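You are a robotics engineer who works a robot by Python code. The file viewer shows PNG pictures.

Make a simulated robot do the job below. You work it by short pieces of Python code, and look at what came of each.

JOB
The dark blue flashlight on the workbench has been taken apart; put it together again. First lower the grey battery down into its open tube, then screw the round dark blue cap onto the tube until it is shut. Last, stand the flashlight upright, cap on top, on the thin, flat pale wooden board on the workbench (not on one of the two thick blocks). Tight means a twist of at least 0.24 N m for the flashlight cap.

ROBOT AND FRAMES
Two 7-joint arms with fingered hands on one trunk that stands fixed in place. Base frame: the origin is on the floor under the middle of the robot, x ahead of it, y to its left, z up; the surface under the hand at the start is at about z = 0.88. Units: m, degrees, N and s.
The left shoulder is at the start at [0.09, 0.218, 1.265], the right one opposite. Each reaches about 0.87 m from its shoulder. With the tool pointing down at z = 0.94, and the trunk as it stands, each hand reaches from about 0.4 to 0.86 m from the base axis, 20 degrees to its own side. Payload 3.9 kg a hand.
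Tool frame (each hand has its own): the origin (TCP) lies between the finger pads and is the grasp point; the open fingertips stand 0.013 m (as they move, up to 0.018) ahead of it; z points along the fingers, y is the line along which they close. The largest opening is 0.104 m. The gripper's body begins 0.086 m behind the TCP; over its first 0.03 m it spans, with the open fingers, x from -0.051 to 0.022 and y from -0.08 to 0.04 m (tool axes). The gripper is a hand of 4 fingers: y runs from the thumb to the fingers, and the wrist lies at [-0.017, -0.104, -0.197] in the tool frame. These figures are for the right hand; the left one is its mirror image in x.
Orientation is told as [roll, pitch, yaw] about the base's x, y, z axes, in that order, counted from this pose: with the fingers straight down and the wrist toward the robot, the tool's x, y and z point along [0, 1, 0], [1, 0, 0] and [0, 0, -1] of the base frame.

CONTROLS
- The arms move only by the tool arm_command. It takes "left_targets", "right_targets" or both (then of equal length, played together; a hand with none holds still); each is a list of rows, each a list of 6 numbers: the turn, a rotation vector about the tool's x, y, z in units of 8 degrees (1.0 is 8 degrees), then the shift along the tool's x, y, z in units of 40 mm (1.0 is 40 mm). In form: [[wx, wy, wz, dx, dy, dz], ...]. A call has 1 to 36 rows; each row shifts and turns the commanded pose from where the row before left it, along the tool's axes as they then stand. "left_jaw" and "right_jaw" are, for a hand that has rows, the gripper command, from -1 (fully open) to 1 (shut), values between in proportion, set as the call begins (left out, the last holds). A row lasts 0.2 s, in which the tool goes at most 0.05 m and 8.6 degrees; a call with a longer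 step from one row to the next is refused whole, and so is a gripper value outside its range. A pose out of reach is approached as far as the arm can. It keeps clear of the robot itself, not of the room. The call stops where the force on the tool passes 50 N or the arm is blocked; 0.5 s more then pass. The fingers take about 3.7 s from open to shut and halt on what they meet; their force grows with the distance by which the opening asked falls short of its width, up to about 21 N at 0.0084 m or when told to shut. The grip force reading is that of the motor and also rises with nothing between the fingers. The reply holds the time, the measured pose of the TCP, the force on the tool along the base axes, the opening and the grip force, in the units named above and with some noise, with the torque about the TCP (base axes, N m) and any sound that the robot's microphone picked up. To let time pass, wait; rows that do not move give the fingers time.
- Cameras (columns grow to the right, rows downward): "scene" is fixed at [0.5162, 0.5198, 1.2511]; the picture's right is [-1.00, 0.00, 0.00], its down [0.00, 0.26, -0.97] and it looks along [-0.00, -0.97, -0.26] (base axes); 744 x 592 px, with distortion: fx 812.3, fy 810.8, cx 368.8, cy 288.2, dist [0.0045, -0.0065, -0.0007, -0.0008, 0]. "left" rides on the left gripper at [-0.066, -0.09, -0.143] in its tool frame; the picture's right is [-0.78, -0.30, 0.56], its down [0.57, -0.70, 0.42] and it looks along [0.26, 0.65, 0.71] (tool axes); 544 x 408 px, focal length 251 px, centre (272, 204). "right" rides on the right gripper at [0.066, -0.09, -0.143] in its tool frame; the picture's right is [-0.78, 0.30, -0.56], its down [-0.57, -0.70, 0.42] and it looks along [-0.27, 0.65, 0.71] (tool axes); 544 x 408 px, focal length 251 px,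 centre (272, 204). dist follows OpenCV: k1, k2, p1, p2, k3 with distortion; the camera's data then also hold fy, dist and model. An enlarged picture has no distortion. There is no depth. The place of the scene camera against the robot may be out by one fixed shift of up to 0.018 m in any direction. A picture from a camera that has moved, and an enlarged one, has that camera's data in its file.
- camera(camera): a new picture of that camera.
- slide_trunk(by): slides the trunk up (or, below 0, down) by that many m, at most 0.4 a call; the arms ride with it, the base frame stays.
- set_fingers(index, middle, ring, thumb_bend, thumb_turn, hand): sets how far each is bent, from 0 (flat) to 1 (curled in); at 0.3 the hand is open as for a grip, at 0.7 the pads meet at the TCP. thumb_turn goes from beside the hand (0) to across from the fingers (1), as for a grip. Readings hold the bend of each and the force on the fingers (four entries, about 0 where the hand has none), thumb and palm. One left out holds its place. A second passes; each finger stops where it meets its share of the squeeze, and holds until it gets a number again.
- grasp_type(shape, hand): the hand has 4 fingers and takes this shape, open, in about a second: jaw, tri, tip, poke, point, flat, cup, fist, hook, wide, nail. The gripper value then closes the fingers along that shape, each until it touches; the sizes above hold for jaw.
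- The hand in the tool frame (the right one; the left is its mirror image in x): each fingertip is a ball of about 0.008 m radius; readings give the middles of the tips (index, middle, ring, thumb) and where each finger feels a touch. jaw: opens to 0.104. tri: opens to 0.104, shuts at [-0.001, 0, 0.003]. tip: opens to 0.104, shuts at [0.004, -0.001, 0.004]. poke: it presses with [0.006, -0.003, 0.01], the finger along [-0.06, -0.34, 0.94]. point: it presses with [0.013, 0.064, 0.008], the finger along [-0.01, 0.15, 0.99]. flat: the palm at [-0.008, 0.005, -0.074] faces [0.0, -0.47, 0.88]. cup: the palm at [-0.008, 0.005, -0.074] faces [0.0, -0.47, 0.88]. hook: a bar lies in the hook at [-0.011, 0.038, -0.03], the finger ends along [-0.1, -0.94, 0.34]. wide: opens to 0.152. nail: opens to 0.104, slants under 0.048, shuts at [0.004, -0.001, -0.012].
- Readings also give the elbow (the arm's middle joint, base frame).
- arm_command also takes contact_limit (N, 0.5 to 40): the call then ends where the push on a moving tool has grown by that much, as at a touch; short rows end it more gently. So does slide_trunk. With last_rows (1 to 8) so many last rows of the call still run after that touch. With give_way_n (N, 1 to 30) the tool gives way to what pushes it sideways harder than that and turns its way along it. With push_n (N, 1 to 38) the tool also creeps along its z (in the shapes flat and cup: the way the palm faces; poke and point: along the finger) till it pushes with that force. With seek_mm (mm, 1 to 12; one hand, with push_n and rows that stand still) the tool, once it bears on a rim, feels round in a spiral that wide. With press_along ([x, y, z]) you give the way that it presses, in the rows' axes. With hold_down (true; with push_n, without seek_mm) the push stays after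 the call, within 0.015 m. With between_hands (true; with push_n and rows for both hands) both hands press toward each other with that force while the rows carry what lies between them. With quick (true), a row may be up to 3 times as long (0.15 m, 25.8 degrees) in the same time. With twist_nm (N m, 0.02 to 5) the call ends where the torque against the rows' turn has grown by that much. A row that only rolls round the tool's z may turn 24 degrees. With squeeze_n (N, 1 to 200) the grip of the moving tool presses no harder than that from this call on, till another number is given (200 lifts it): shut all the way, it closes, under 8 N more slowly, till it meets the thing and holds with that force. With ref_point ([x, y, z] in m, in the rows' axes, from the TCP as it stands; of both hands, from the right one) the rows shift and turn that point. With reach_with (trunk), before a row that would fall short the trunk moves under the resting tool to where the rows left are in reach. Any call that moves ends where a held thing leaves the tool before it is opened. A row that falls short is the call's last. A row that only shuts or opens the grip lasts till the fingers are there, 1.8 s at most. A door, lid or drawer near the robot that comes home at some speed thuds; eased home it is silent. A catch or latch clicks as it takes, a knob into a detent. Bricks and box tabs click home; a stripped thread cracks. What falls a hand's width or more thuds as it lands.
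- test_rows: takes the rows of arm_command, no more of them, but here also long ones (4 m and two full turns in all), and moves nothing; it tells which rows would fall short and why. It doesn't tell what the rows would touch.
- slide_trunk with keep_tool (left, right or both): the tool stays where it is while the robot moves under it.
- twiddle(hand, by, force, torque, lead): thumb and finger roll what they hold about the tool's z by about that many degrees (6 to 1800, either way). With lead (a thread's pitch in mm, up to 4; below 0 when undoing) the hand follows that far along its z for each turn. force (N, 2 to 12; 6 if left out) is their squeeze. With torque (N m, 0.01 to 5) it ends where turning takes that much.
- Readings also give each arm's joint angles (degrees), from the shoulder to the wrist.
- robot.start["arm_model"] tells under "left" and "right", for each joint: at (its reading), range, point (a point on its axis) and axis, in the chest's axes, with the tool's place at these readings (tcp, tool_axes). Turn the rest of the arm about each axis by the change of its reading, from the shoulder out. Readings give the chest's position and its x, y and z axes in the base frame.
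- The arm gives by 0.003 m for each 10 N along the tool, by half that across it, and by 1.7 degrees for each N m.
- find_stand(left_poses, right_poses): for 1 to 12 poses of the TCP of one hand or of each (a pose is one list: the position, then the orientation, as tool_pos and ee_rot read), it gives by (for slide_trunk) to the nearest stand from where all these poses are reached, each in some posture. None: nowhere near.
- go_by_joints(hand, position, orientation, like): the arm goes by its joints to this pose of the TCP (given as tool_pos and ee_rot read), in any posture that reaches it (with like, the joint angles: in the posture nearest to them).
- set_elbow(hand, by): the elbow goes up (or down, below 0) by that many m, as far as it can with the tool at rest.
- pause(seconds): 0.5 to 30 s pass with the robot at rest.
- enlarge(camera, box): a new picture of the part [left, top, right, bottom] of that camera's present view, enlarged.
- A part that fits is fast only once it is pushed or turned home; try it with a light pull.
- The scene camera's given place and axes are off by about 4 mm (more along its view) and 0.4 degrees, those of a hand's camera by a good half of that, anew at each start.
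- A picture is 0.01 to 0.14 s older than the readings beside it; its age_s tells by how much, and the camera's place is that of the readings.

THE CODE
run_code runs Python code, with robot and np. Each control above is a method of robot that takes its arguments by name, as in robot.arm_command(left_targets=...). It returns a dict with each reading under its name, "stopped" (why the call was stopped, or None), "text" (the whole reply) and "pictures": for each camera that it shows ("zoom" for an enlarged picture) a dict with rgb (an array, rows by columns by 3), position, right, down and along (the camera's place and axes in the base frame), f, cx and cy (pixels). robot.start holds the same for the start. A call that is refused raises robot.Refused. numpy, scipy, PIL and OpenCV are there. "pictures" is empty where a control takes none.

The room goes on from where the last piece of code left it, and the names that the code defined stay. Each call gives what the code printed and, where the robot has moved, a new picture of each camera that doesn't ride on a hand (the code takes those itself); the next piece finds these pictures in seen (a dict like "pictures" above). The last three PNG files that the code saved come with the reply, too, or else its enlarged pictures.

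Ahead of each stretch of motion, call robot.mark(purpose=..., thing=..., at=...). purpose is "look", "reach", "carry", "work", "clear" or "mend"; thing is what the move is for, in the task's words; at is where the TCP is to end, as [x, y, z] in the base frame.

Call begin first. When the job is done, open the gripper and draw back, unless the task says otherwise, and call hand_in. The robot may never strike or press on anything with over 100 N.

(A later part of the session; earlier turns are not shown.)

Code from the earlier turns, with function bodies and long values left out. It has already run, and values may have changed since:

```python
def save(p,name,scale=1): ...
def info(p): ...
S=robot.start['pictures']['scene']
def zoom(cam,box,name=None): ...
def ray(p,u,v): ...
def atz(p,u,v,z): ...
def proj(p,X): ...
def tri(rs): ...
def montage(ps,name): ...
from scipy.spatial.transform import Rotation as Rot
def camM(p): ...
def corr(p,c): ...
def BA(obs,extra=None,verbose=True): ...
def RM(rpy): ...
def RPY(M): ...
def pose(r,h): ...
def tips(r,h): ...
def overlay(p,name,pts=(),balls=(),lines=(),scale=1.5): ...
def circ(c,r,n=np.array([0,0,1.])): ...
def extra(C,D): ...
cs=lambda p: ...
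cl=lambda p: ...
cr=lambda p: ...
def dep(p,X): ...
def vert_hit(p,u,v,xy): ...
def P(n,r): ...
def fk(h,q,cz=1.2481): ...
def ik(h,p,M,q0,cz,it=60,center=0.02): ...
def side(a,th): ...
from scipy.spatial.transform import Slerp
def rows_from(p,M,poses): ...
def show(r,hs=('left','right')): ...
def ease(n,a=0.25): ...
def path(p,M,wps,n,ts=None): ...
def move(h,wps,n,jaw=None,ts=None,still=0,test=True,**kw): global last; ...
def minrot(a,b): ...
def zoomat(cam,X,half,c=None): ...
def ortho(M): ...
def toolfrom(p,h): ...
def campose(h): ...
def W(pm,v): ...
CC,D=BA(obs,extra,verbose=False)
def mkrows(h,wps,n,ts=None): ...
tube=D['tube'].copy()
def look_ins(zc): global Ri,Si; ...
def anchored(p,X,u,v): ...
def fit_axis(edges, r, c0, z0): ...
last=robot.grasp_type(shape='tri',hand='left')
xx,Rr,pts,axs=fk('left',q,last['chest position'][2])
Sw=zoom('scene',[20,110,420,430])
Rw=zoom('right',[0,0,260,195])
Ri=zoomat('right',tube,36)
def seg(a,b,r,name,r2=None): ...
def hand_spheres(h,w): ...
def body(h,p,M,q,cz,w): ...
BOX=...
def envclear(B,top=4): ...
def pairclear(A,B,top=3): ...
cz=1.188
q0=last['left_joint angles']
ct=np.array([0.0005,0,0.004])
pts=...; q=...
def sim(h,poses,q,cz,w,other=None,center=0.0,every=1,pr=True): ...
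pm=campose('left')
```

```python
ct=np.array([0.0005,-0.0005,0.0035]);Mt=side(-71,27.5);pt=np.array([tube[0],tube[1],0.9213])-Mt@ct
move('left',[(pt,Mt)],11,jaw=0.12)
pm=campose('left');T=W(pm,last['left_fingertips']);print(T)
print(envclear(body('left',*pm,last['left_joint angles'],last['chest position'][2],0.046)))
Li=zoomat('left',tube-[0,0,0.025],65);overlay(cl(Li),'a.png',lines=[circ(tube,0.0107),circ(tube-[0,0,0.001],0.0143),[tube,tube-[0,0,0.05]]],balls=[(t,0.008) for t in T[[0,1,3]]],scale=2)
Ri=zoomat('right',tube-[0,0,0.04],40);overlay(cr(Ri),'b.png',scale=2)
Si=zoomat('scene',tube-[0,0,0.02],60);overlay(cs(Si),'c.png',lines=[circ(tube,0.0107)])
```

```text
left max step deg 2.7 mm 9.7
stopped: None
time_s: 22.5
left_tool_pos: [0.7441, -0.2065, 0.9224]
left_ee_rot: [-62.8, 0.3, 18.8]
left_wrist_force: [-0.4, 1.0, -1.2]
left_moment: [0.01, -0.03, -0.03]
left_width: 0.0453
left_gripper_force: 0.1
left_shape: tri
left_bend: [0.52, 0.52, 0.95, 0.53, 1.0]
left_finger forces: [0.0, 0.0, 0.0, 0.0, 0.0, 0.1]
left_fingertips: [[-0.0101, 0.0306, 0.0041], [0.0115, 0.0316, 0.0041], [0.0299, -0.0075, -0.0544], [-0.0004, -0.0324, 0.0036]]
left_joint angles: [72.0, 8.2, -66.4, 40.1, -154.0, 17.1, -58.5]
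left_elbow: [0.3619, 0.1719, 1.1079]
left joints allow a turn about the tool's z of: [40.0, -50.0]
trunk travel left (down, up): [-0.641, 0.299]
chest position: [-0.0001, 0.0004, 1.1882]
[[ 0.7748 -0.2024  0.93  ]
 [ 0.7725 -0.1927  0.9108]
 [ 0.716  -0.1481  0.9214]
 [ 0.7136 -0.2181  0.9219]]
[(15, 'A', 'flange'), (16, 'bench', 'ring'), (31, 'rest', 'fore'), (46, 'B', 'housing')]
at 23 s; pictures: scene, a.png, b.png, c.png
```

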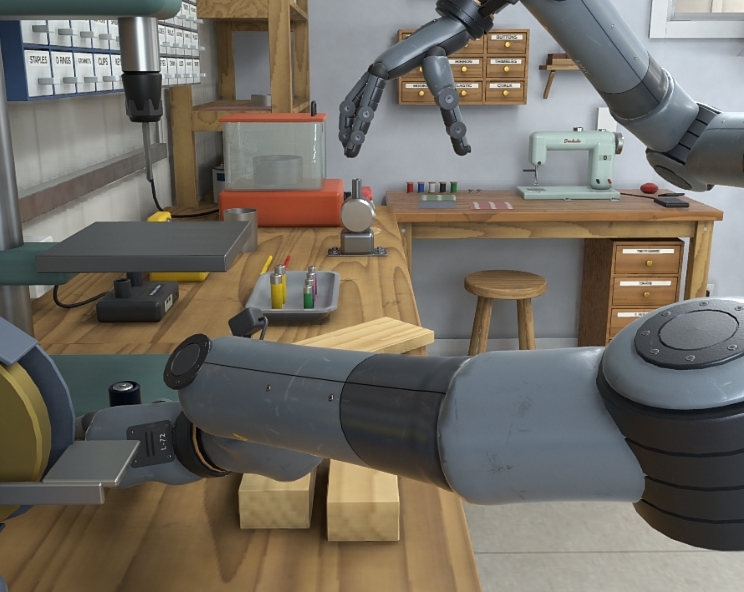

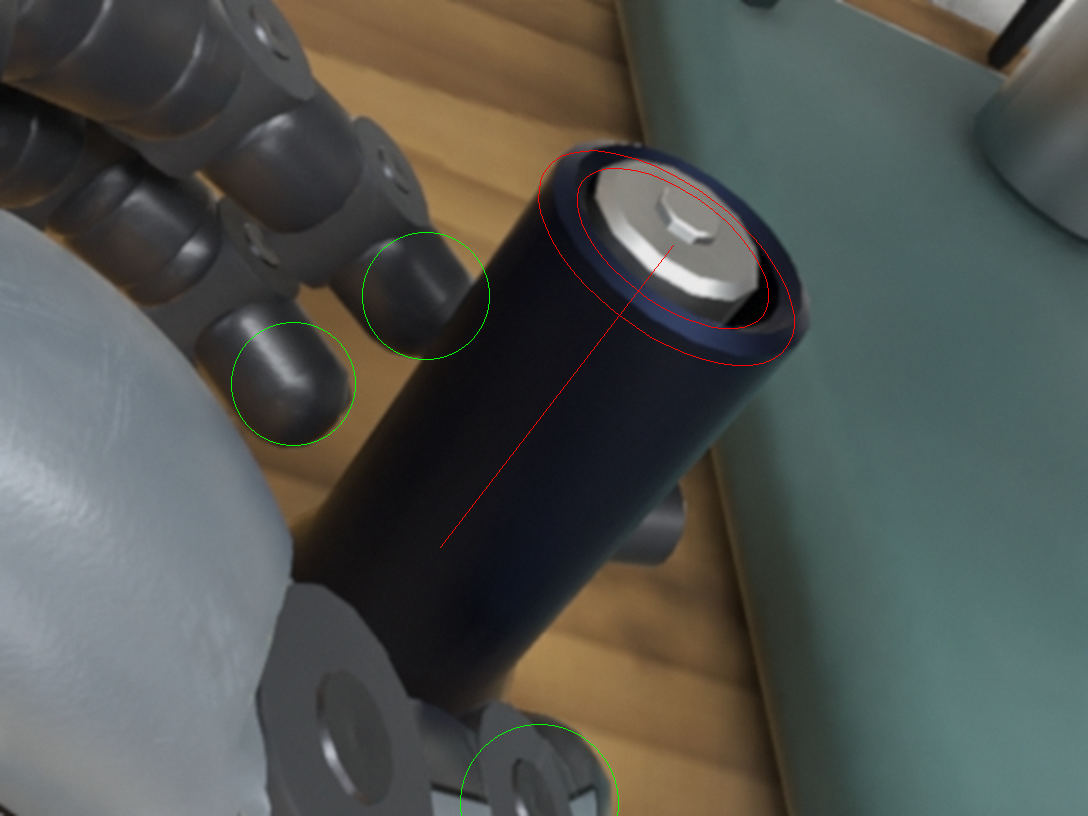

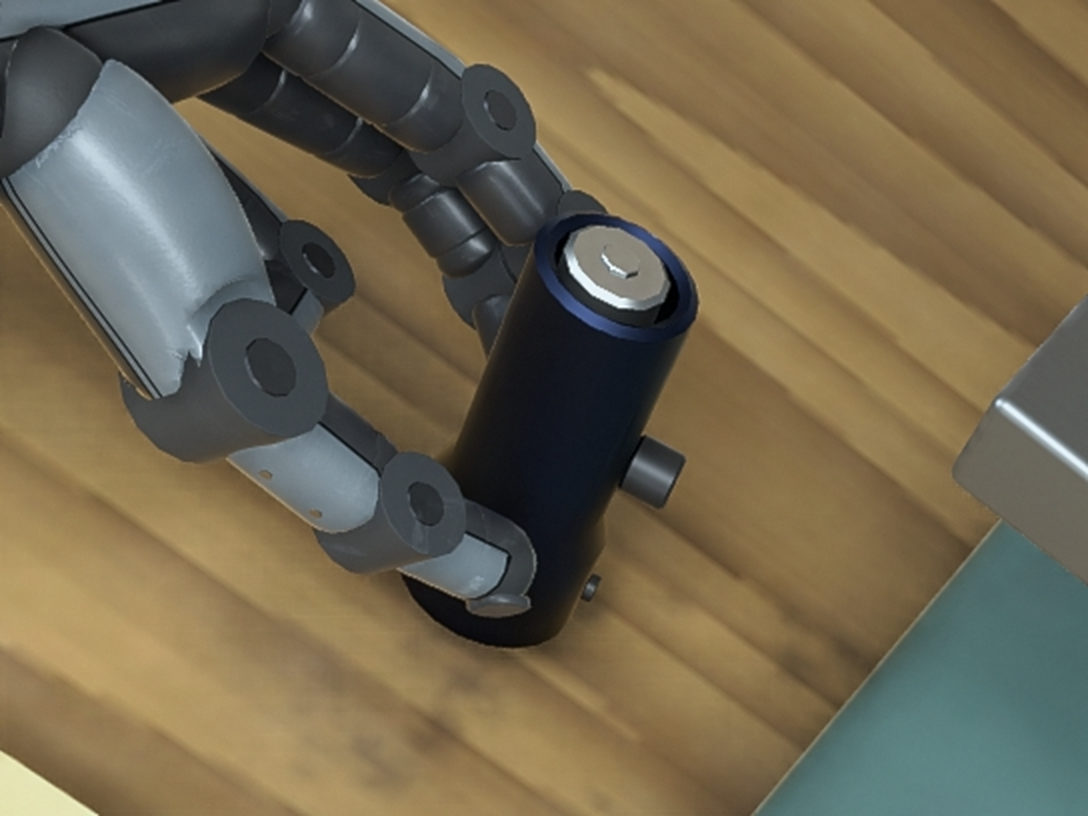

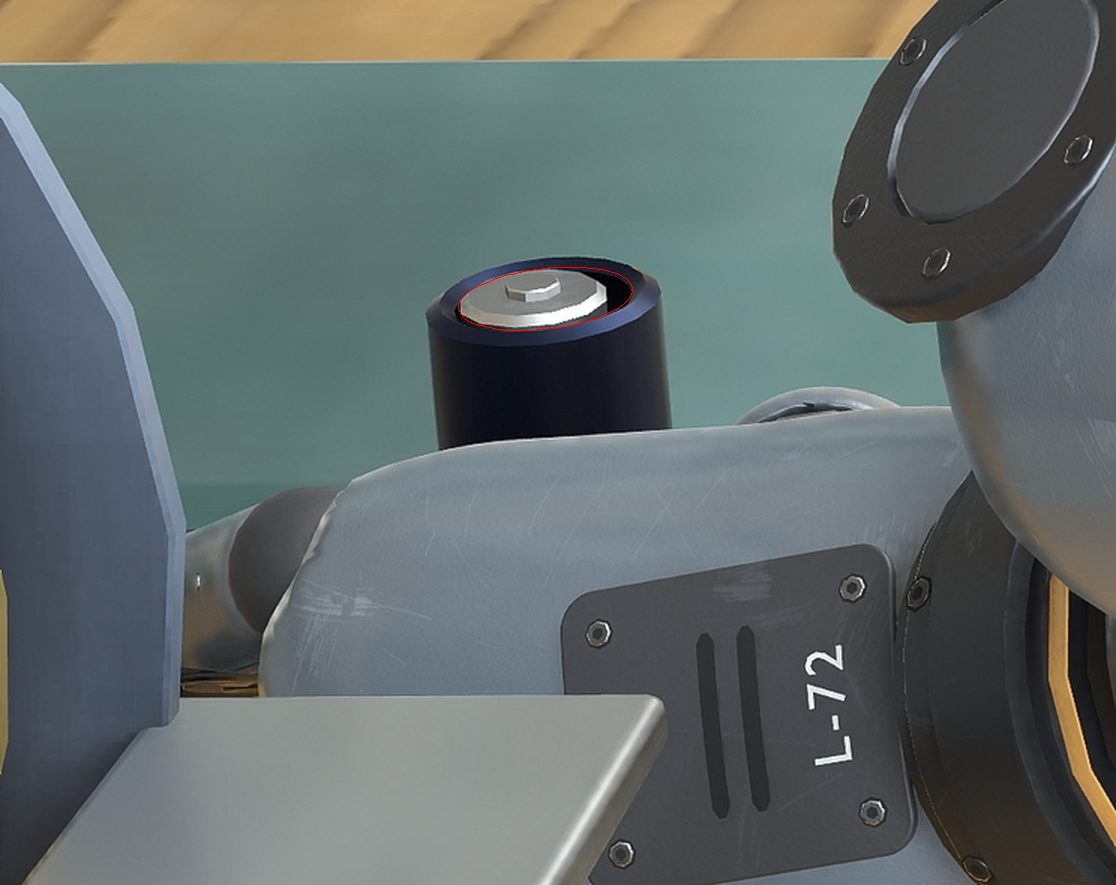

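```python
pm=campose('left');fw=np.array([np.cos(np.radians(-71)),np.sin(np.radians(-71)),0])
rows=rows_from(*pm,[(pm[0]+0.0012*fw,pm[1])])+[[0.]*6]*7
last=robot.arm_command(left_targets=rows,left_jaw=1,squeeze_n=200);show(last,['left'])
pm=campose('left');T=W(pm,last['left_fingertips']);print(T)
Li=zoomat('left',tube-[0,0,0.025],65);overlay(cl(Li),'a.png',lines=[circ(tube,0.0107),circ(tube-[0,0,0.001],0.0143),[tube,tube-[0,0,0.05]]],balls=[(t,0.008) for t in T[[0,1,3]]],scale=2)
Ri=zoomat('right',tube-[0,0,0.04],40);overlay(cr(Ri),'b.png',scale=2)
Si=zoomat('scene',tube-[0,0,0.02],60);overlay(cs(Si),'c.png',lines=[circ(tube,0.0107)])
```

```text
stopped: None
time_s: 24.5
left_tool_pos: [0.7429, -0.2047, 0.9233]
left_ee_rot: [-62.8, 0.3, 18.9]
left_wrist_force: [-1.4, 0.0, 0.8]
left_mean force: [-0.05, -0.06, 0.49]
left_moment: [0.03, 0.03, 0.03]
left_width: 0.0239
left_gripper_force: 21.0
left_shape: tri
left_bend: [0.61, 0.62, 1.0, 0.6, 1.0]
left_finger forces: [9.3, 9.2, 0.0, 0.0, 19.7, 0.0]
left_fingertips: [[-0.009, 0.0197, 0.0035], [0.0109, 0.0192, 0.0031], [0.0302, -0.0073, -0.0617], [-0.0001, -0.0216, 0.0022]]
left_touch: [[-0.007, 0.0145, 0.0025], [0.0126, 0.0146, 0.0051], -, [0.0006, -0.0162, 0.0019]]
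left_joint angles: [72.2, 7.9, -66.4, 39.7, -154.0, 17.1, -58.5]
left_elbow: [0.3605, 0.1696, 1.1073]
left joints allow a turn about the tool's z of: [40.0, -50.0]
trunk travel left (down, up): [-0.641, 0.299]
chest position: [-0.0004, 0.0005, 1.1882]
[[ 0.7648 -0.2062  0.9304]
 [ 0.7612 -0.1975  0.9129]
 [ 0.7146 -0.1431  0.9254]
 [ 0.724  -0.2146  0.9232]]
at 25 s; pictures: scene, a.png, b.png, c.png
```

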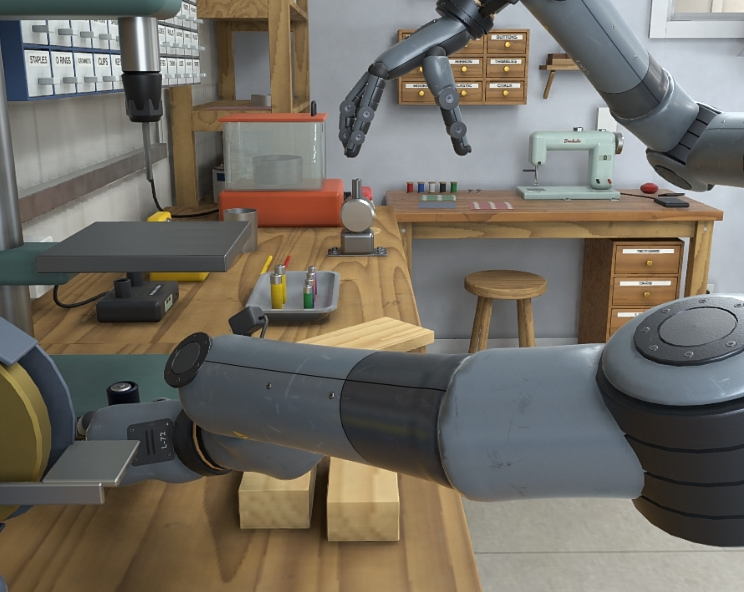

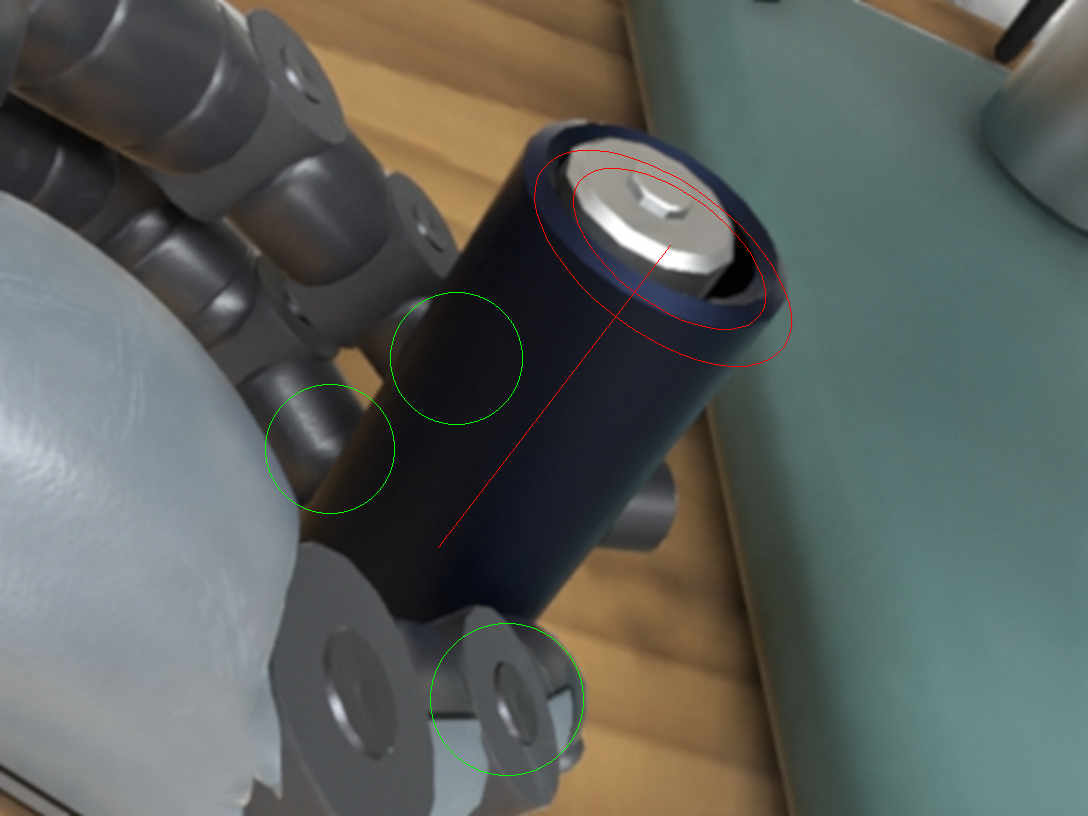

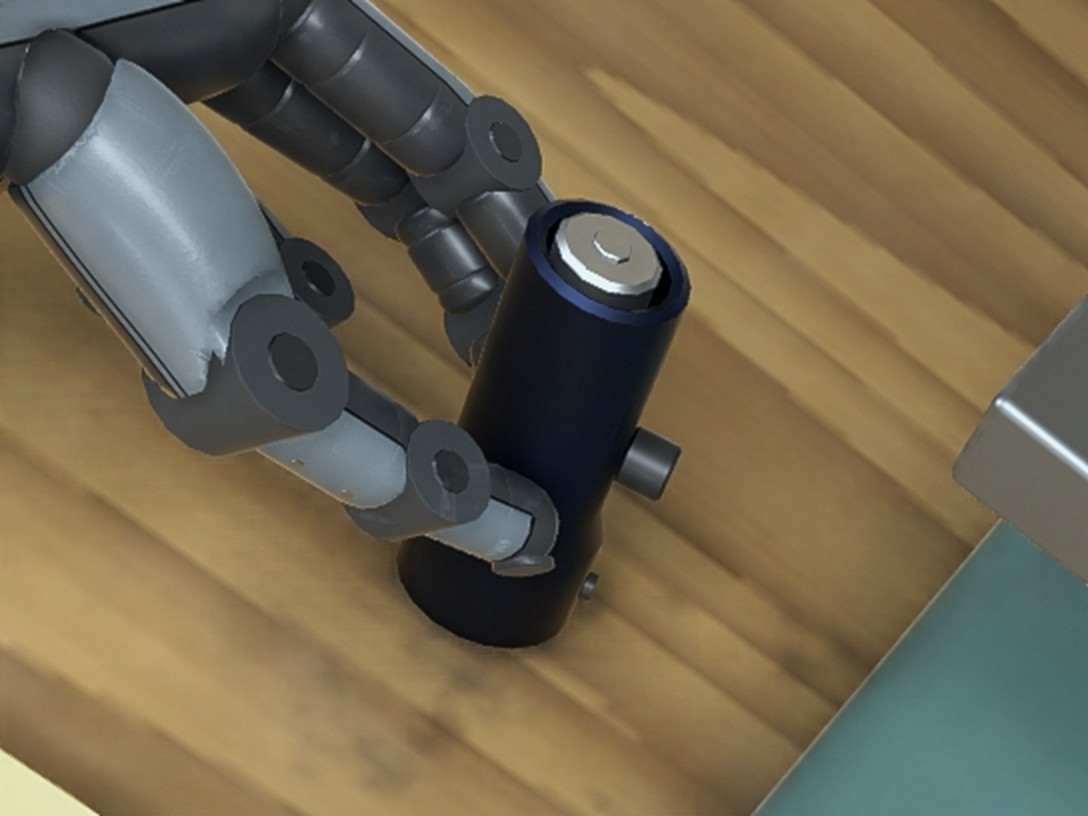

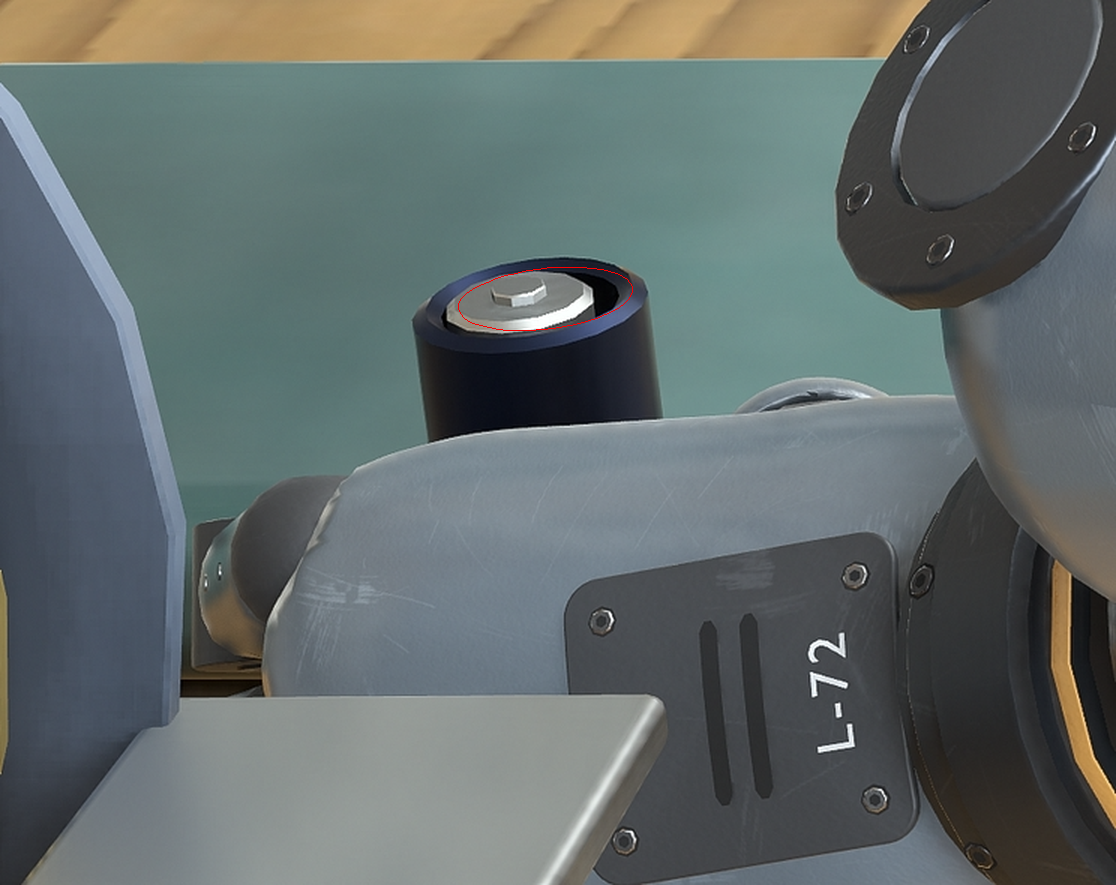

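```python
cap=D['cap'].copy();print(cap)
pmL=campose('left');pmR=campose('right');qL=last['left_joint angles'];qR=last['right_joint angles']
def occl(B,o,X):
    d=np.array(X)-o;Ln=np.linalg.norm(d);d/=Ln;t=np.clip((B[0]-o)@d,0,Ln);dd=np.linalg.norm(B[0]-o-t[:,None]*d,axis=1)-B[1];i=dd.argmin();return round(dd[i]*1000),B[2][i]
So=cs(S)['position']
for a,wk in((-75,[0.56,-0.13]),(-80,[0.56,-0.16]),(-71,[0.54,-0.16])):
    M=side(a,27.5);p=np.array([wk[0],wk[1],0.9225+0.055])-M@ct
    ql=sim('left',path(*pmL,[(pmL[0]+[-0.02,0.005,0.05],pmL[1]),(p,M)],12),qL,cz,0.025,pr=False);BL=body('left',p,M,ql,cz,0.025)
    tb_=seg([wk[0],wk[1],0.95],[wk[0],wk[1],1.02],0.016,'tube');print(a,wk,np.round(ql),envclear(BL),'view',occl(BL,So,[wk[0],wk[1],1.02]))
    BLt=(np.vstack([BL[0],[c for c,_,_ in tb_]]),np.r_[BL[1],[0.016]*len(tb_)],BL[2]+['tube']*len(tb_))
    wp=[([0.55,-0.35,1.03],RM([0,0,-55])),([cap[0]-0.012,cap[1],0.925],RM([0,0,-90])),([cap[0],cap[1],0.897],RM([0,0,-90]))]
    q=sim('right',path(*pmR,wp,16),qR,cz,0.05,other=BLt,every=3)
    wp2=[([0.59,-0.33,0.95],RM([0,0,-80])),([0.53,-0.32,1.03],RM([0,0,20])),([0.53,-0.25,1.06],RM([0,0,100])),([wk[0],wk[1],1.06],RM([0,0,150]))]
    q=sim('right',path(np.array(wp[-1][0]),wp[-1][1],wp2,32),q,cz,0.035,other=BLt,every=4)
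    q=sim('right',[([wk[0],wk[1],1.027],RM([0,0,y])) for y in range(150,-61,-15)],q,cz,0.035,other=BL,every=2)
```

```text
(40, 'B', 'ring'), (73, 'bench', 'ring'), (97, 'rest', 'middle')] view (4, 'palm')
0 [ 0.473 -0.381  1.175] [  5.  82.  30. 127.  81. -92.  35.] 0.0 [(163, 'dtable', 'middle'), (186, 'dhead', 'middle'), (196, 'chuck', 'middle')] [(('index', 'tube'), 242)]
3 [ 0.494 -0.373  1.135] [  4.  88.  18. 130.  72. -88.  55.] 0.0 [(129, 'dtable', 'middle'), (180, 'chuck', 'middle'), (181, 'dhead', 'index')] [(('cam', 'cam'), 216)]
6 [ 0.529 -0.359  1.069] [ 32.  89. -24. 129.  58. -93.  87.] 0.0 [(83, 'dtable', 'index'), (156, 'chuck', 'index'), (166, 'dbase', 'index')] [(('cam', 'cam'), 153)]
9 [ 0.567 -0.341  0.999] [  44.   69.  -42.  115.   45. -110.  109.] 0.0 [(53, 'dtable', 'index'), (91, 'dbase', 'index'), (95, 'A', 'thumb')] [(('housing', 'cam'), 79)]
12 [ 0.606 -0.326  0.928] [  53.   55.  -56.   94.   47. -113.  130.] 0.0032 [(20, 'dbase', 'index'), (28, 'dtable', 'cam'), (36, 'bench', 'middle')] [(('housing', 'tube'), 20)]
15 [ 0.619 -0.325  0.897] [  54.   52.  -59.   88.   45. -110.  130.] 0.0 [(0, 'dbase', 'index'), (5, 'bench', 'middle'), (23, 'dtable', 'flange')] [(('housing', 'tube'), -12)]
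0 [ 0.616 -0.326  0.902] [  53.   53.  -59.   90.   45. -110.  130.] 0.0 [(4, 'dbase', 'index'), (10, 'bench', 'middle'), (23, 'dtable', 'flange')] [(('housing', 'tube'), -6)]
4 [ 0.59  -0.33   0.949] [  52.   62.  -55.  104.   47. -111.  124.] 0.0 [(38, 'dtable', 'cam'), (43, 'dbase', 'index'), (57, 'A', 'thumb')] [(('housing', 'tube'), 52)]
8 [ 0.559 -0.329  0.99 ] [ 45.  82. -49. 124.  48. -90.  99.] 0.0 [(55, 'dtable', 'index'), (87, 'dbase', 'index'), (90, 'A', 'thumb')] [(('cam', 'tube'), 89)]
12 [ 0.534 -0.324  1.018] [ 36. 103. -42. 132.  64. -54.  61.] 0.0 [(66, 'dtable', 'middle'), (112, 'A', 'index'), (122, 'dbase', 'index')] [(('cam', 'cam'), 128)]
16 [ 0.53  -0.314  1.039] [ 41. 104. -38. 122. 107. -47.  -5.] 0.0 [(71, 'dtable', 'ring'), (119, 'A', 'index'), (125, 'B', 'index')] [(('index', 'tube'), 106)]
20 [ 0.53  -0.277  1.057] [ 49.  86. -35. 106. 123. -74. -47.] 0.0 [(80, 'dtable', 'ring'), (128, 'A', 'middle'), (129, 'B', 'index')] [(('middle', 'tube'), 68)]
24 [ 0.535 -0.224  1.06 ] [  61.   66.  -39.   91.  123. -101.  -73.] 0.0 [(69, 'dhead', 'housing'), (96, 'chuck', 'housing'), (99, 'dtable', 'thumb')] [(('middle', 'tube'), 34)]
28 [ 0.554 -0.174  1.06 ] [  73.   51.  -47.   78.  121. -113.  -91.] 0.0015 [(80, 'dhead', 'housing'), (105, 'dtable', 'thumb'), (114, 'chuck', 'housing')] [(('middle', 'tube'), 18)]
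31 [ 0.56 -0.16  1.06] [  79.   49.  -56.   74.  124. -113.  -98.] 0.0012 [(98, 'dhead', 'housing'), (112, 'dtable', 'cam'), (122, 'chuck', 'cam')] [(('index', 'tube'), 21)]
0 [ 0.56  -0.16   1.027] [  77.   49.  -57.   75.  122. -110. -100.] 0.0 [(82, 'dtable', 'cam'), (97, 'B', 'middle'), (99, 'A', 'thumb')] [(('middle', 'thumb'), 10)]
2 [ 0.56  -0.16   1.027] [ 72.  59. -55.  86. 124. -92. -76.] 0.0 [(86, 'dtable', 'flange'), (93, 'dhead', 'housing'), (97, 'A', 'middle')] [(('index', 'thumb'), 12)]
4 [ 0.56  -0.16   1.027] [ 69.  71. -56. 101. 120. -71. -49.] 0.0 [(92, 'dtable', 'flange'), (97, 'A', 'middle'), (97, 'B', 'index')] [(('middle', 'index'), 6)]
6 [ 0.56  -0.16   1.027] [ 69.  80. -62. 116. 103. -52. -11.] 0.0 [(97, 'A', 'middle'), (98, 'B', 'index'), (110, 'dtable', 'palm')] [(('middle', 'index'), 5)]
8 [ 0.56  -0.16   1.027] [ 70.  84. -68. 127.  73. -51.  37.] 0.0 [(97, 'A', 'middle'), (99, 'B', 'thumb'), (107, 'dtable', 'palm')] [(('index', 'index'), 5)]
10 [ 0.56  -0.16   1.027] [ 71.  78. -70. 130.  56. -70.  76.] 0.0 [(97, 'A', 'middle'), (99, 'B', 'thumb'), (99, 'dtable', 'ring')] [(('index', 'index'), 10)]
12 [ 0.56  -0.16   1.027] [ 75.  68. -72. 126.  55. -94. 105.] 0.0 [(97, 'A', 'middle'), (99, 'B', 'thumb'), (99, 'dtable', 'middle')] [(('thumb', 'thumb'), 15)]
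14 [ 0.56  -0.16   1.027] [  78.   57.  -71.  117.   63. -113.  131.] 0.0 [(97, 'A', 'middle'), (98, 'B', 'middle'), (103, 'dtable', 'middle')] [(('housing', 'cam'), 14)]
-71 [0.54, -0.16] [  83.   38.  -86.  111. -162.   57.  -15.] [(35, 'B', 'ring'), (37, 'A', 'ring'), (73, 'bench', 'ring'), (124, 'rest', 'middle')] view (6, 'palm')
0 [ 0.473 -0.381  1.175] [  5.  82.  30. 127.  81. -92.  35.] 0.0 [(163, 'dtable', 'middle'), (186, 'dhead', 'middle'), (196, 'chuck', 'middle')] [(('index', 'tube'), 239)]
3 [ 0.494 -0.373  1.135] [  4.  88.  18. 130.  72. -88.  55.] 0.0 [(129, 'dtable', 'middle'), (180, 'chuck', 'middle'), (181, 'dhead', 'index')] [(('cam', 'cam'), 201)]
6 [ 0.529 -0.359  1.069] [ 32.  89. -24. 129.  58. -93.  87.] 0.0 [(83, 'dtable', 'index'), (156, 'chuck', 'index'), (166, 'dbase', 'index')] [(('housing', 'cam'), 136)]
9 [ 0.567 -0.341  0.999] [  44.   69.  -42.  115.   45. -110.  109.] 0.0 [(53, 'dtable', 'index'), (91, 'dbase', 'index'), (95, 'A', 'thumb')] [(('housing', 'cam'), 70)]
12 [ 0.606 -0.326  0.928] [  53.   55.  -56.   94.   47. -113.  130.] 0.0032 [(20, 'dbase', 'index'), (28, 'dtable', 'cam'), (36, 'bench', 'middle')] [(('housing', 'tube'), 17)]
15 [ 0.619 -0.325  0.897] [  54.   52.  -59.   88.   45. -110.  130.] 0.0 [(0, 'dbase', 'index'), (5, 'bench', 'middle'), (23, 'dtable', 'flange')] [(('housing', 'tube'), -9)]
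0 [ 0.616 -0.326  0.902] [  53.   53.  -59.   90.   45. -110.  130.] 0.0 [(4, 'dbase', 'index'), (10, 'bench', 'middle'), (23, 'dtable', 'flange')] [(('housing', 'tube'), -6)]
4 [ 0.59  -0.33   0.949] [  52.   62.  -55.  104.   47. -111.  124.] 0.0 [(38, 'dtable', 'cam'), (43, 'dbase', 'index'), (57, 'A', 'thumb')] [(('housing', 'tube'), 44)]
8 [ 0.559 -0.329  0.99 ] [ 45.  82. -49. 124.  48. -90.  99.] 0.0 [(55, 'dtable', 'index'), (87, 'dbase', 'index'), (90, 'A', 'thumb')] [(('housing', 'cam'), 78)]
12 [ 0.534 -0.324  1.018] [ 36. 103. -42. 132.  64. -54.  61.] 0.0 [(66, 'dtable', 'middle'), (112, 'A', 'index'), (122, 'dbase', 'index')] [(('cam', 'cam'), 113)]
16 [ 0.53  -0.314  1.039] [ 41. 104. -38. 122. 107. -47.  -5.] 0.0 [(71, 'dtable', 'ring'), (119, 'A', 'index'), (125, 'B', 'index')] [(('index', 'tube'), 105)]
20 [ 0.53  -0.277  1.057] [ 49.  86. -35. 106. 123. -74. -47.] 0.0 [(80, 'dtable', 'ring'), (128, 'A', 'middle'), (129, 'B', 'index')] [(('middle', 'tube'), 68)]
24 [ 0.532 -0.224  1.06 ] [  61.   66.  -38.   92.  123. -100.  -73.] 0.0 [(73, 'dhead', 'housing'), (100, 'chuck', 'housing'), (102, 'dtable', 'thumb')] [(('middle', 'tube'), 28)]
28 [ 0.538 -0.174  1.06 ] [  70.   53.  -44.   83.  121. -113.  -88.] 0.0003 [(88, 'dhead', 'housing'), (116, 'dtable', 'thumb'), (123, 'chuck', 'housing')] [(('middle', 'tube'), 17)]
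31 [ 0.54 -0.16  1.06] [  75.   52.  -51.   81.  124. -113.  -94.] 0.0008 [(105, 'dhead', 'housing'), (120, 'dtable', 'cam'), (130, 'B', 'middle')] [(('index', 'tube'), 21)]
0 [ 0.54  -0.16   1.027] [  72.   51.  -52.   82.  122. -111.  -96.] 0.0 [(91, 'dtable', 'cam'), (97, 'B', 'middle'), (99, 'A', 'thumb')] [(('middle', 'thumb'), 10)]
2 [ 0.54  -0.16   1.027] [ 67.  61. -50.  92. 123. -92. -73.] 0.0 [(96, 'dtable', 'flange'), (97, 'B', 'middle'), (99, 'A', 'thumb')] [(('middle', 'index'), 12)]
4 [ 0.54  -0.16   1.027] [ 63.  72. -50. 106. 118. -71. -46.] 0.0 [(97, 'B', 'middle'), (98, 'A', 'middle'), (104, 'dtable', 'flange')] [(('middle', 'index'), 4)]
6 [ 0.54  -0.16   1.027] [ 62.  82. -55. 121. 101. -54.  -9.] 0.0 [(97, 'A', 'middle'), (97, 'B', 'index'), (123, 'dtable', 'palm')] [(('middle', 'index'), 7)]
8 [ 0.54  -0.16   1.027] [ 63.  85. -60. 131.  72. -54.  38.] 0.0 [(97, 'A', 'middle'), (98, 'B', 'index'), (118, 'dtable', 'palm')] [(('index', 'index'), 6)]
10 [ 0.54  -0.16   1.027] [ 64.  79. -63. 134.  55. -74.  76.] 0.0 [(97, 'A', 'middle'), (98, 'B', 'middle'), (112, 'dtable', 'ring')] [(('index', 'index'), 12)]
12 [ 0.54  -0.16   1.027] [ 69.  68. -65. 130.  53. -98. 105.] 0.0 [(97, 'A', 'index'), (97, 'B', 'middle'), (111, 'dtable', 'middle')] [(('housing', 'cam'), 12)]
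14 [ 0.54  -0.16   1.027] [  78.   59.  -72.  122.   66. -113.  134.] 0.0019 [(97, 'A', 'index'), (97, 'B', 'middle'), (118, 'dtable', 'middle')] [(('housing', 'housing'), -3)]
at 25 s; pictures: none, as the robot has not moved
```

```python
wp=[([0.55,-0.35,1.02],RM([0,0,-50])),([cap[0]-0.012,cap[1],0.925],RM([0,0,-88])),([cap[0],cap[1],0.897],RM([0,0,-90]))]
qc=sim('right',path(*pmR,wp,16),qR,cz,0.05,pr=False);BRc=body('right',np.array(wp[-1][0]),wp[-1][1],qc,cz,0.045)
def withtube(BL,wk,z0=0.95,z1=1.012):
    tb_=seg([wk[0],wk[1],z0],[wk[0],wk[1],z1],0.016,'tube')
    return (np.vstack([BL[0],[c for c,_,_ in tb_]]),np.r_[BL[1],[0.016]*len(tb_)],BL[2]+['tube']*len(tb_))
for a,wk in((-80,[0.55,-0.07]),(-88,[0.55,-0.07]),(-80,[0.52,-0.08]),(-88,[0.52,-0.08]),(-84,[0.57,-0.07])):
    M=side(a,27.5);p=np.array([wk[0],wk[1],0.9225+0.055])-M@ct
    pl=path(*pmL,[(pmL[0]+[-0.025,0.003,0.055],pmL[1]),(np.array([0.63,-0.16,0.983]),side((a-71)/2,27.5)),(p,M)],14)
    q=qL;mn=[]
    for ps_ in pl:
        q=sim('left',[ps_],q,cz,0.025,pr=False);mn.append(envclear(body('left',*ps_,q,cz,0.025),1)[0])
    BL=body('left',p,M,q,cz,0.025)
    print(a,wk,np.round(q),sorted(mn[1:])[:2],'view',occl(BL,So,[wk[0],wk[1],1.02]),'cap pick',pairclear(BRc,withtube(BL,wk),1))
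    print('  ',robot.test_rows(left_targets=rows_from(*pmL,pl))['text'].split('\n')[0])
    wp2=[([0.59,-0.33,0.95],RM([0,0,-80])),([0.53,-0.30,1.03],RM([0,0,20])),([0.53,-0.2,1.06],RM([0,0,90])),([wk[0],wk[1],1.06],RM([0,0,140]))]
    q=sim('right',path(np.array(wp[-1][0]),wp[-1][1],wp2,32),qc,cz,0.035,pr=False)
    for y in range(150,-46,-15):
        ps_=(np.array([wk[0],wk[1],1.027]),RM([0,0,y]));q=sim('right',[ps_],q,cz,0.035,pr=False)
        if y in(150,0,-15,-30,-45):
            B=body('right',*ps_,q,cz,0.035);m=[i for i,n in enumerate(B[2]) if n not in('index','middle','thumb')]
            print('    ',y,np.round(q),pairclear((B[0][m],B[1][m],[B[2][i] for i in m]),BL,2))
```

```text
-80 [0.55, -0.07] [  55.   56.  -62.  114. -157.   33.  -51.] [(35, 'A', 'flange'), (39, 'rest', 'palm')] view (8, 'palm') cap pick [(('housing', 'tube'), 61)]
   every row is in reach
     150 [  73.   36.  -46.   75.  114. -112.  -89.] [(('ring', 'palm'), 22), (('ring', 'index'), 30)]
     0 [ 62.  56. -58. 126.  47. -89.  78.] [(('cam', 'cam'), 16), (('housing', 'cam'), 55)]
     -15 [  64.   51.  -59.  124.   45. -100.   92.] [(('cam', 'cam'), 21), (('housing', 'cam'), 38)]
     -30 [  66.   45.  -60.  120.   45. -111.  105.] [(('housing', 'cam'), 23), (('fore', 'cam'), 23)]
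     -45 [  77.   46.  -69.  116.   57. -113.  124.] [(('fore', 'cam'), 18), (('housing', 'cam'), 19)]
-88 [0.55, -0.07] [  61.   58.  -69.  109. -146.   20.  -60.] [(35, 'A', 'flange'), (36, 'rest', 'palm')] view (7, 'palm') cap pick [(('housing', 'tube'), 61)]
   every row is in reach
     150 [  73.   36.  -46.   75.  114. -112.  -89.] [(('ring', 'palm'), 24), (('ring', 'thumb'), 28)]
     0 [ 62.  56. -58. 126.  47. -89.  78.] [(('cam', 'cam'), 19), (('ring', 'index'), 60)]
     -15 [  64.   51.  -59.  124.   45. -100.   92.] [(('cam', 'cam'), 16), (('fore', 'cam'), 52)]
     -30 [  66.   45.  -60.  120.   45. -111.  105.] [(('cam', 'cam'), 29), (('fore', 'cam'), 36)]
     -45 [  77.   46.  -69.  116.   57. -113.  124.] [(('fore', 'cam'), 27), (('housing', 'cam'), 29)]
-80 [0.52, -0.08] [  52.   55.  -61.  120. -161.   39.  -49.] [(36, 'A', 'flange'), (38, 'rest', 'palm')] view (8, 'palm') cap pick [(('housing', 'tube'), 58)]
   every row is in reach
     150 [  69.   41.  -45.   86.  116. -110.  -84.] [(('ring', 'palm'), 22), (('ring', 'index'), 30)]
     0 [ 60.  60. -56. 133.  47. -91.  80.] [(('cam', 'cam'), 16), (('housing', 'cam'), 57)]
     -15 [  62.   54.  -58.  131.   45. -102.   94.] [(('cam', 'cam'), 21), (('fore', 'cam'), 40)]
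     -30 [  65.   49.  -60.  127.   47. -113.  108.] [(('fore', 'cam'), 25), (('housing', 'cam'), 26)]
     -45 [  79.   50.  -71.  124.   61. -113.  129.] [(('fore', 'cam'), 22), (('housing', 'cam'), 22)]
-88 [0.52, -0.08] [  57.   58.  -65.  115. -151.   26.  -57.] [(35, 'rest', 'palm'), (36, 'A', 'flange')] view (7, 'palm') cap pick [(('housing', 'tube'), 58)]
   every row is in reach
     150 [  69.   41.  -45.   86.  116. -110.  -84.] [(('ring', 'palm'), 24), (('ring', 'thumb'), 28)]
     0 [ 60.  60. -56. 133.  47. -91.  80.] [(('cam', 'cam'), 19), (('ring', 'index'), 60)]
     -15 [  62.   54.  -58.  131.   45. -102.   94.] [(('cam', 'cam'), 16), (('flange', 'cam'), 53)]
     -30 [  65.   49.  -60.  127.   47. -113.  108.] [(('cam', 'cam'), 29), (('fore', 'cam'), 38)]
     -45 [  79.   50.  -71.  124.   61. -113.  129.] [(('fore', 'cam'), 31), (('flange', 'cam'), 31)]
-84 [0.57, -0.07] [  60.   56.  -67.  107. -149.   24.  -57.] [(34, 'A', 'flange'), (38, 'rest', 'palm')] view (8, 'palm') cap pick [(('housing', 'tube'), 61)]
   every row is in reach
     150 [  76.   33.  -47.   67.  112. -113.  -93.] [(('ring', 'palm'), 23), (('ring', 'thumb'), 29)]
     0 [ 63.  55. -58. 122.  47. -88.  76.] [(('cam', 'cam'), 17), (('ring', 'index'), 61)]
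     -15 [ 66.  50. -60. 119.  45. -98.  90.] [(('cam', 'cam'), 18), (('fore', 'cam'), 43)]
     -30 [  67.   44.  -61.  115.   45. -109.  103.] [(('fore', 'cam'), 27), (('housing', 'cam'), 28)]
     -45 [  75.   43.  -67.  111.   54. -113.  120.] [(('fore', 'cam'), 20), (('housing', 'cam'), 20)]
at 25 s; pictures: scene
```

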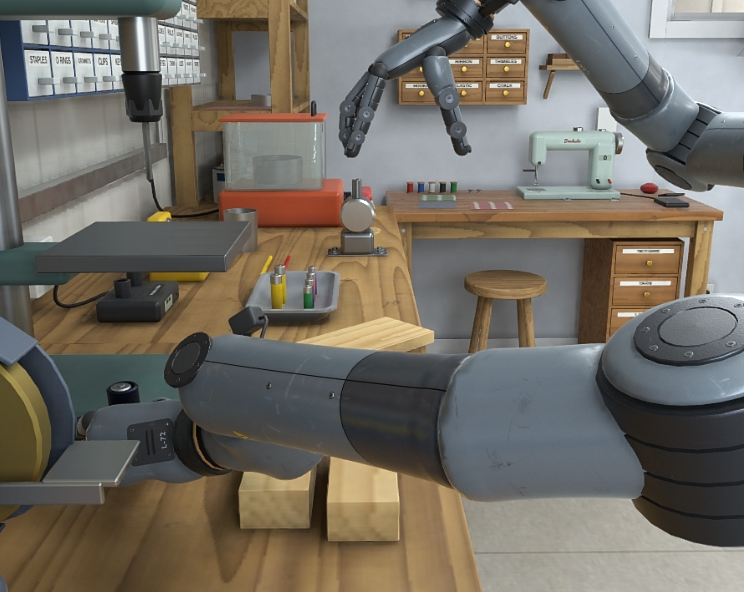

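```python
wk=np.array([0.54,-0.09]);pmL=campose('left')
Mw=Rot.from_euler('z',-11,degrees=True).as_matrix()@minrot([0.011,0.024,1],[0,0,1])@pmL[1]
pw=np.array([wk[0],wk[1],0.980])-Mw@ct
Mm=Slerp([0,1],Rot.from_matrix([pmL[1],Mw]))(0.45).as_matrix()
robot.mark(purpose='carry',thing='flashlight tube',at=[float(v) for v in pw])
move('left',[(pmL[0]+[-0.006,0.001,0.025],pmL[1]),(pmL[0]+[-0.04,0.01,0.056],pmL[1]),(np.array([0.63,-0.155,0.982]),Mm),(pw,Mw)],15)
pmL=campose('left');top=np.array([wk[0],wk[1],1.028])
Si=zoomat('scene',top,55);overlay(cs(Si),'a.png',lines=[circ(top,0.0107),[top,top-[0,0,0.09]]])
Ri=zoomat('right',top-[0,0,0.04],60);overlay(cr(Ri),'b.png',lines=[circ(top,0.0107),[top,top-[0,0,0.09]]],scale=2)
Li=zoomat('left',top-[0,0,0.025],65);overlay(cl(Li),'c.png',lines=[circ(top,0.0107),[top,top-[0,0,0.05]]],scale=2)
```

```text
left max step deg 1.4 mm 25.1
stopped: None
time_s: 27.9
left_tool_pos: [0.5376, -0.0898, 0.9809]
left_ee_rot: [-61.8, -0.6, 7.9]
left_wrist_force: [-0.1, 0.7, -1.3]
left_moment: [-0.02, 0.0, 0.03]
left_width: 0.0239
left_gripper_force: 20.6
left_shape: tri
left_bend: [0.61, 0.62, 1.0, 0.6, 1.0]
left_finger forces: [9.2, 9.0, 0.1, 0.0, 19.1, 0.0]
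left_fingertips: [[-0.009, 0.0197, 0.0035], [0.0112, 0.0189, 0.0037], [0.0304, -0.0041, -0.0641], [-0.0001, -0.0216, 0.0022]]
left_touch: [[-0.0073, 0.0149, 0.002], [0.0121, 0.0141, 0.0051], -, [0.0009, -0.016, 0.0015]]
left_joint angles: [55.1, 52.9, -61.9, 114.8, -157.3, 35.2, -53.0]
left_elbow: [0.2989, 0.4006, 1.1136]
left joints allow a turn about the tool's z of: [160.0, -360.0]
trunk travel left (down, up): [-0.641, 0.299]
chest position: [-0.0, 0.0007, 1.1882]
at 28 s; pictures: scene, a.png, b.png, c.png
```

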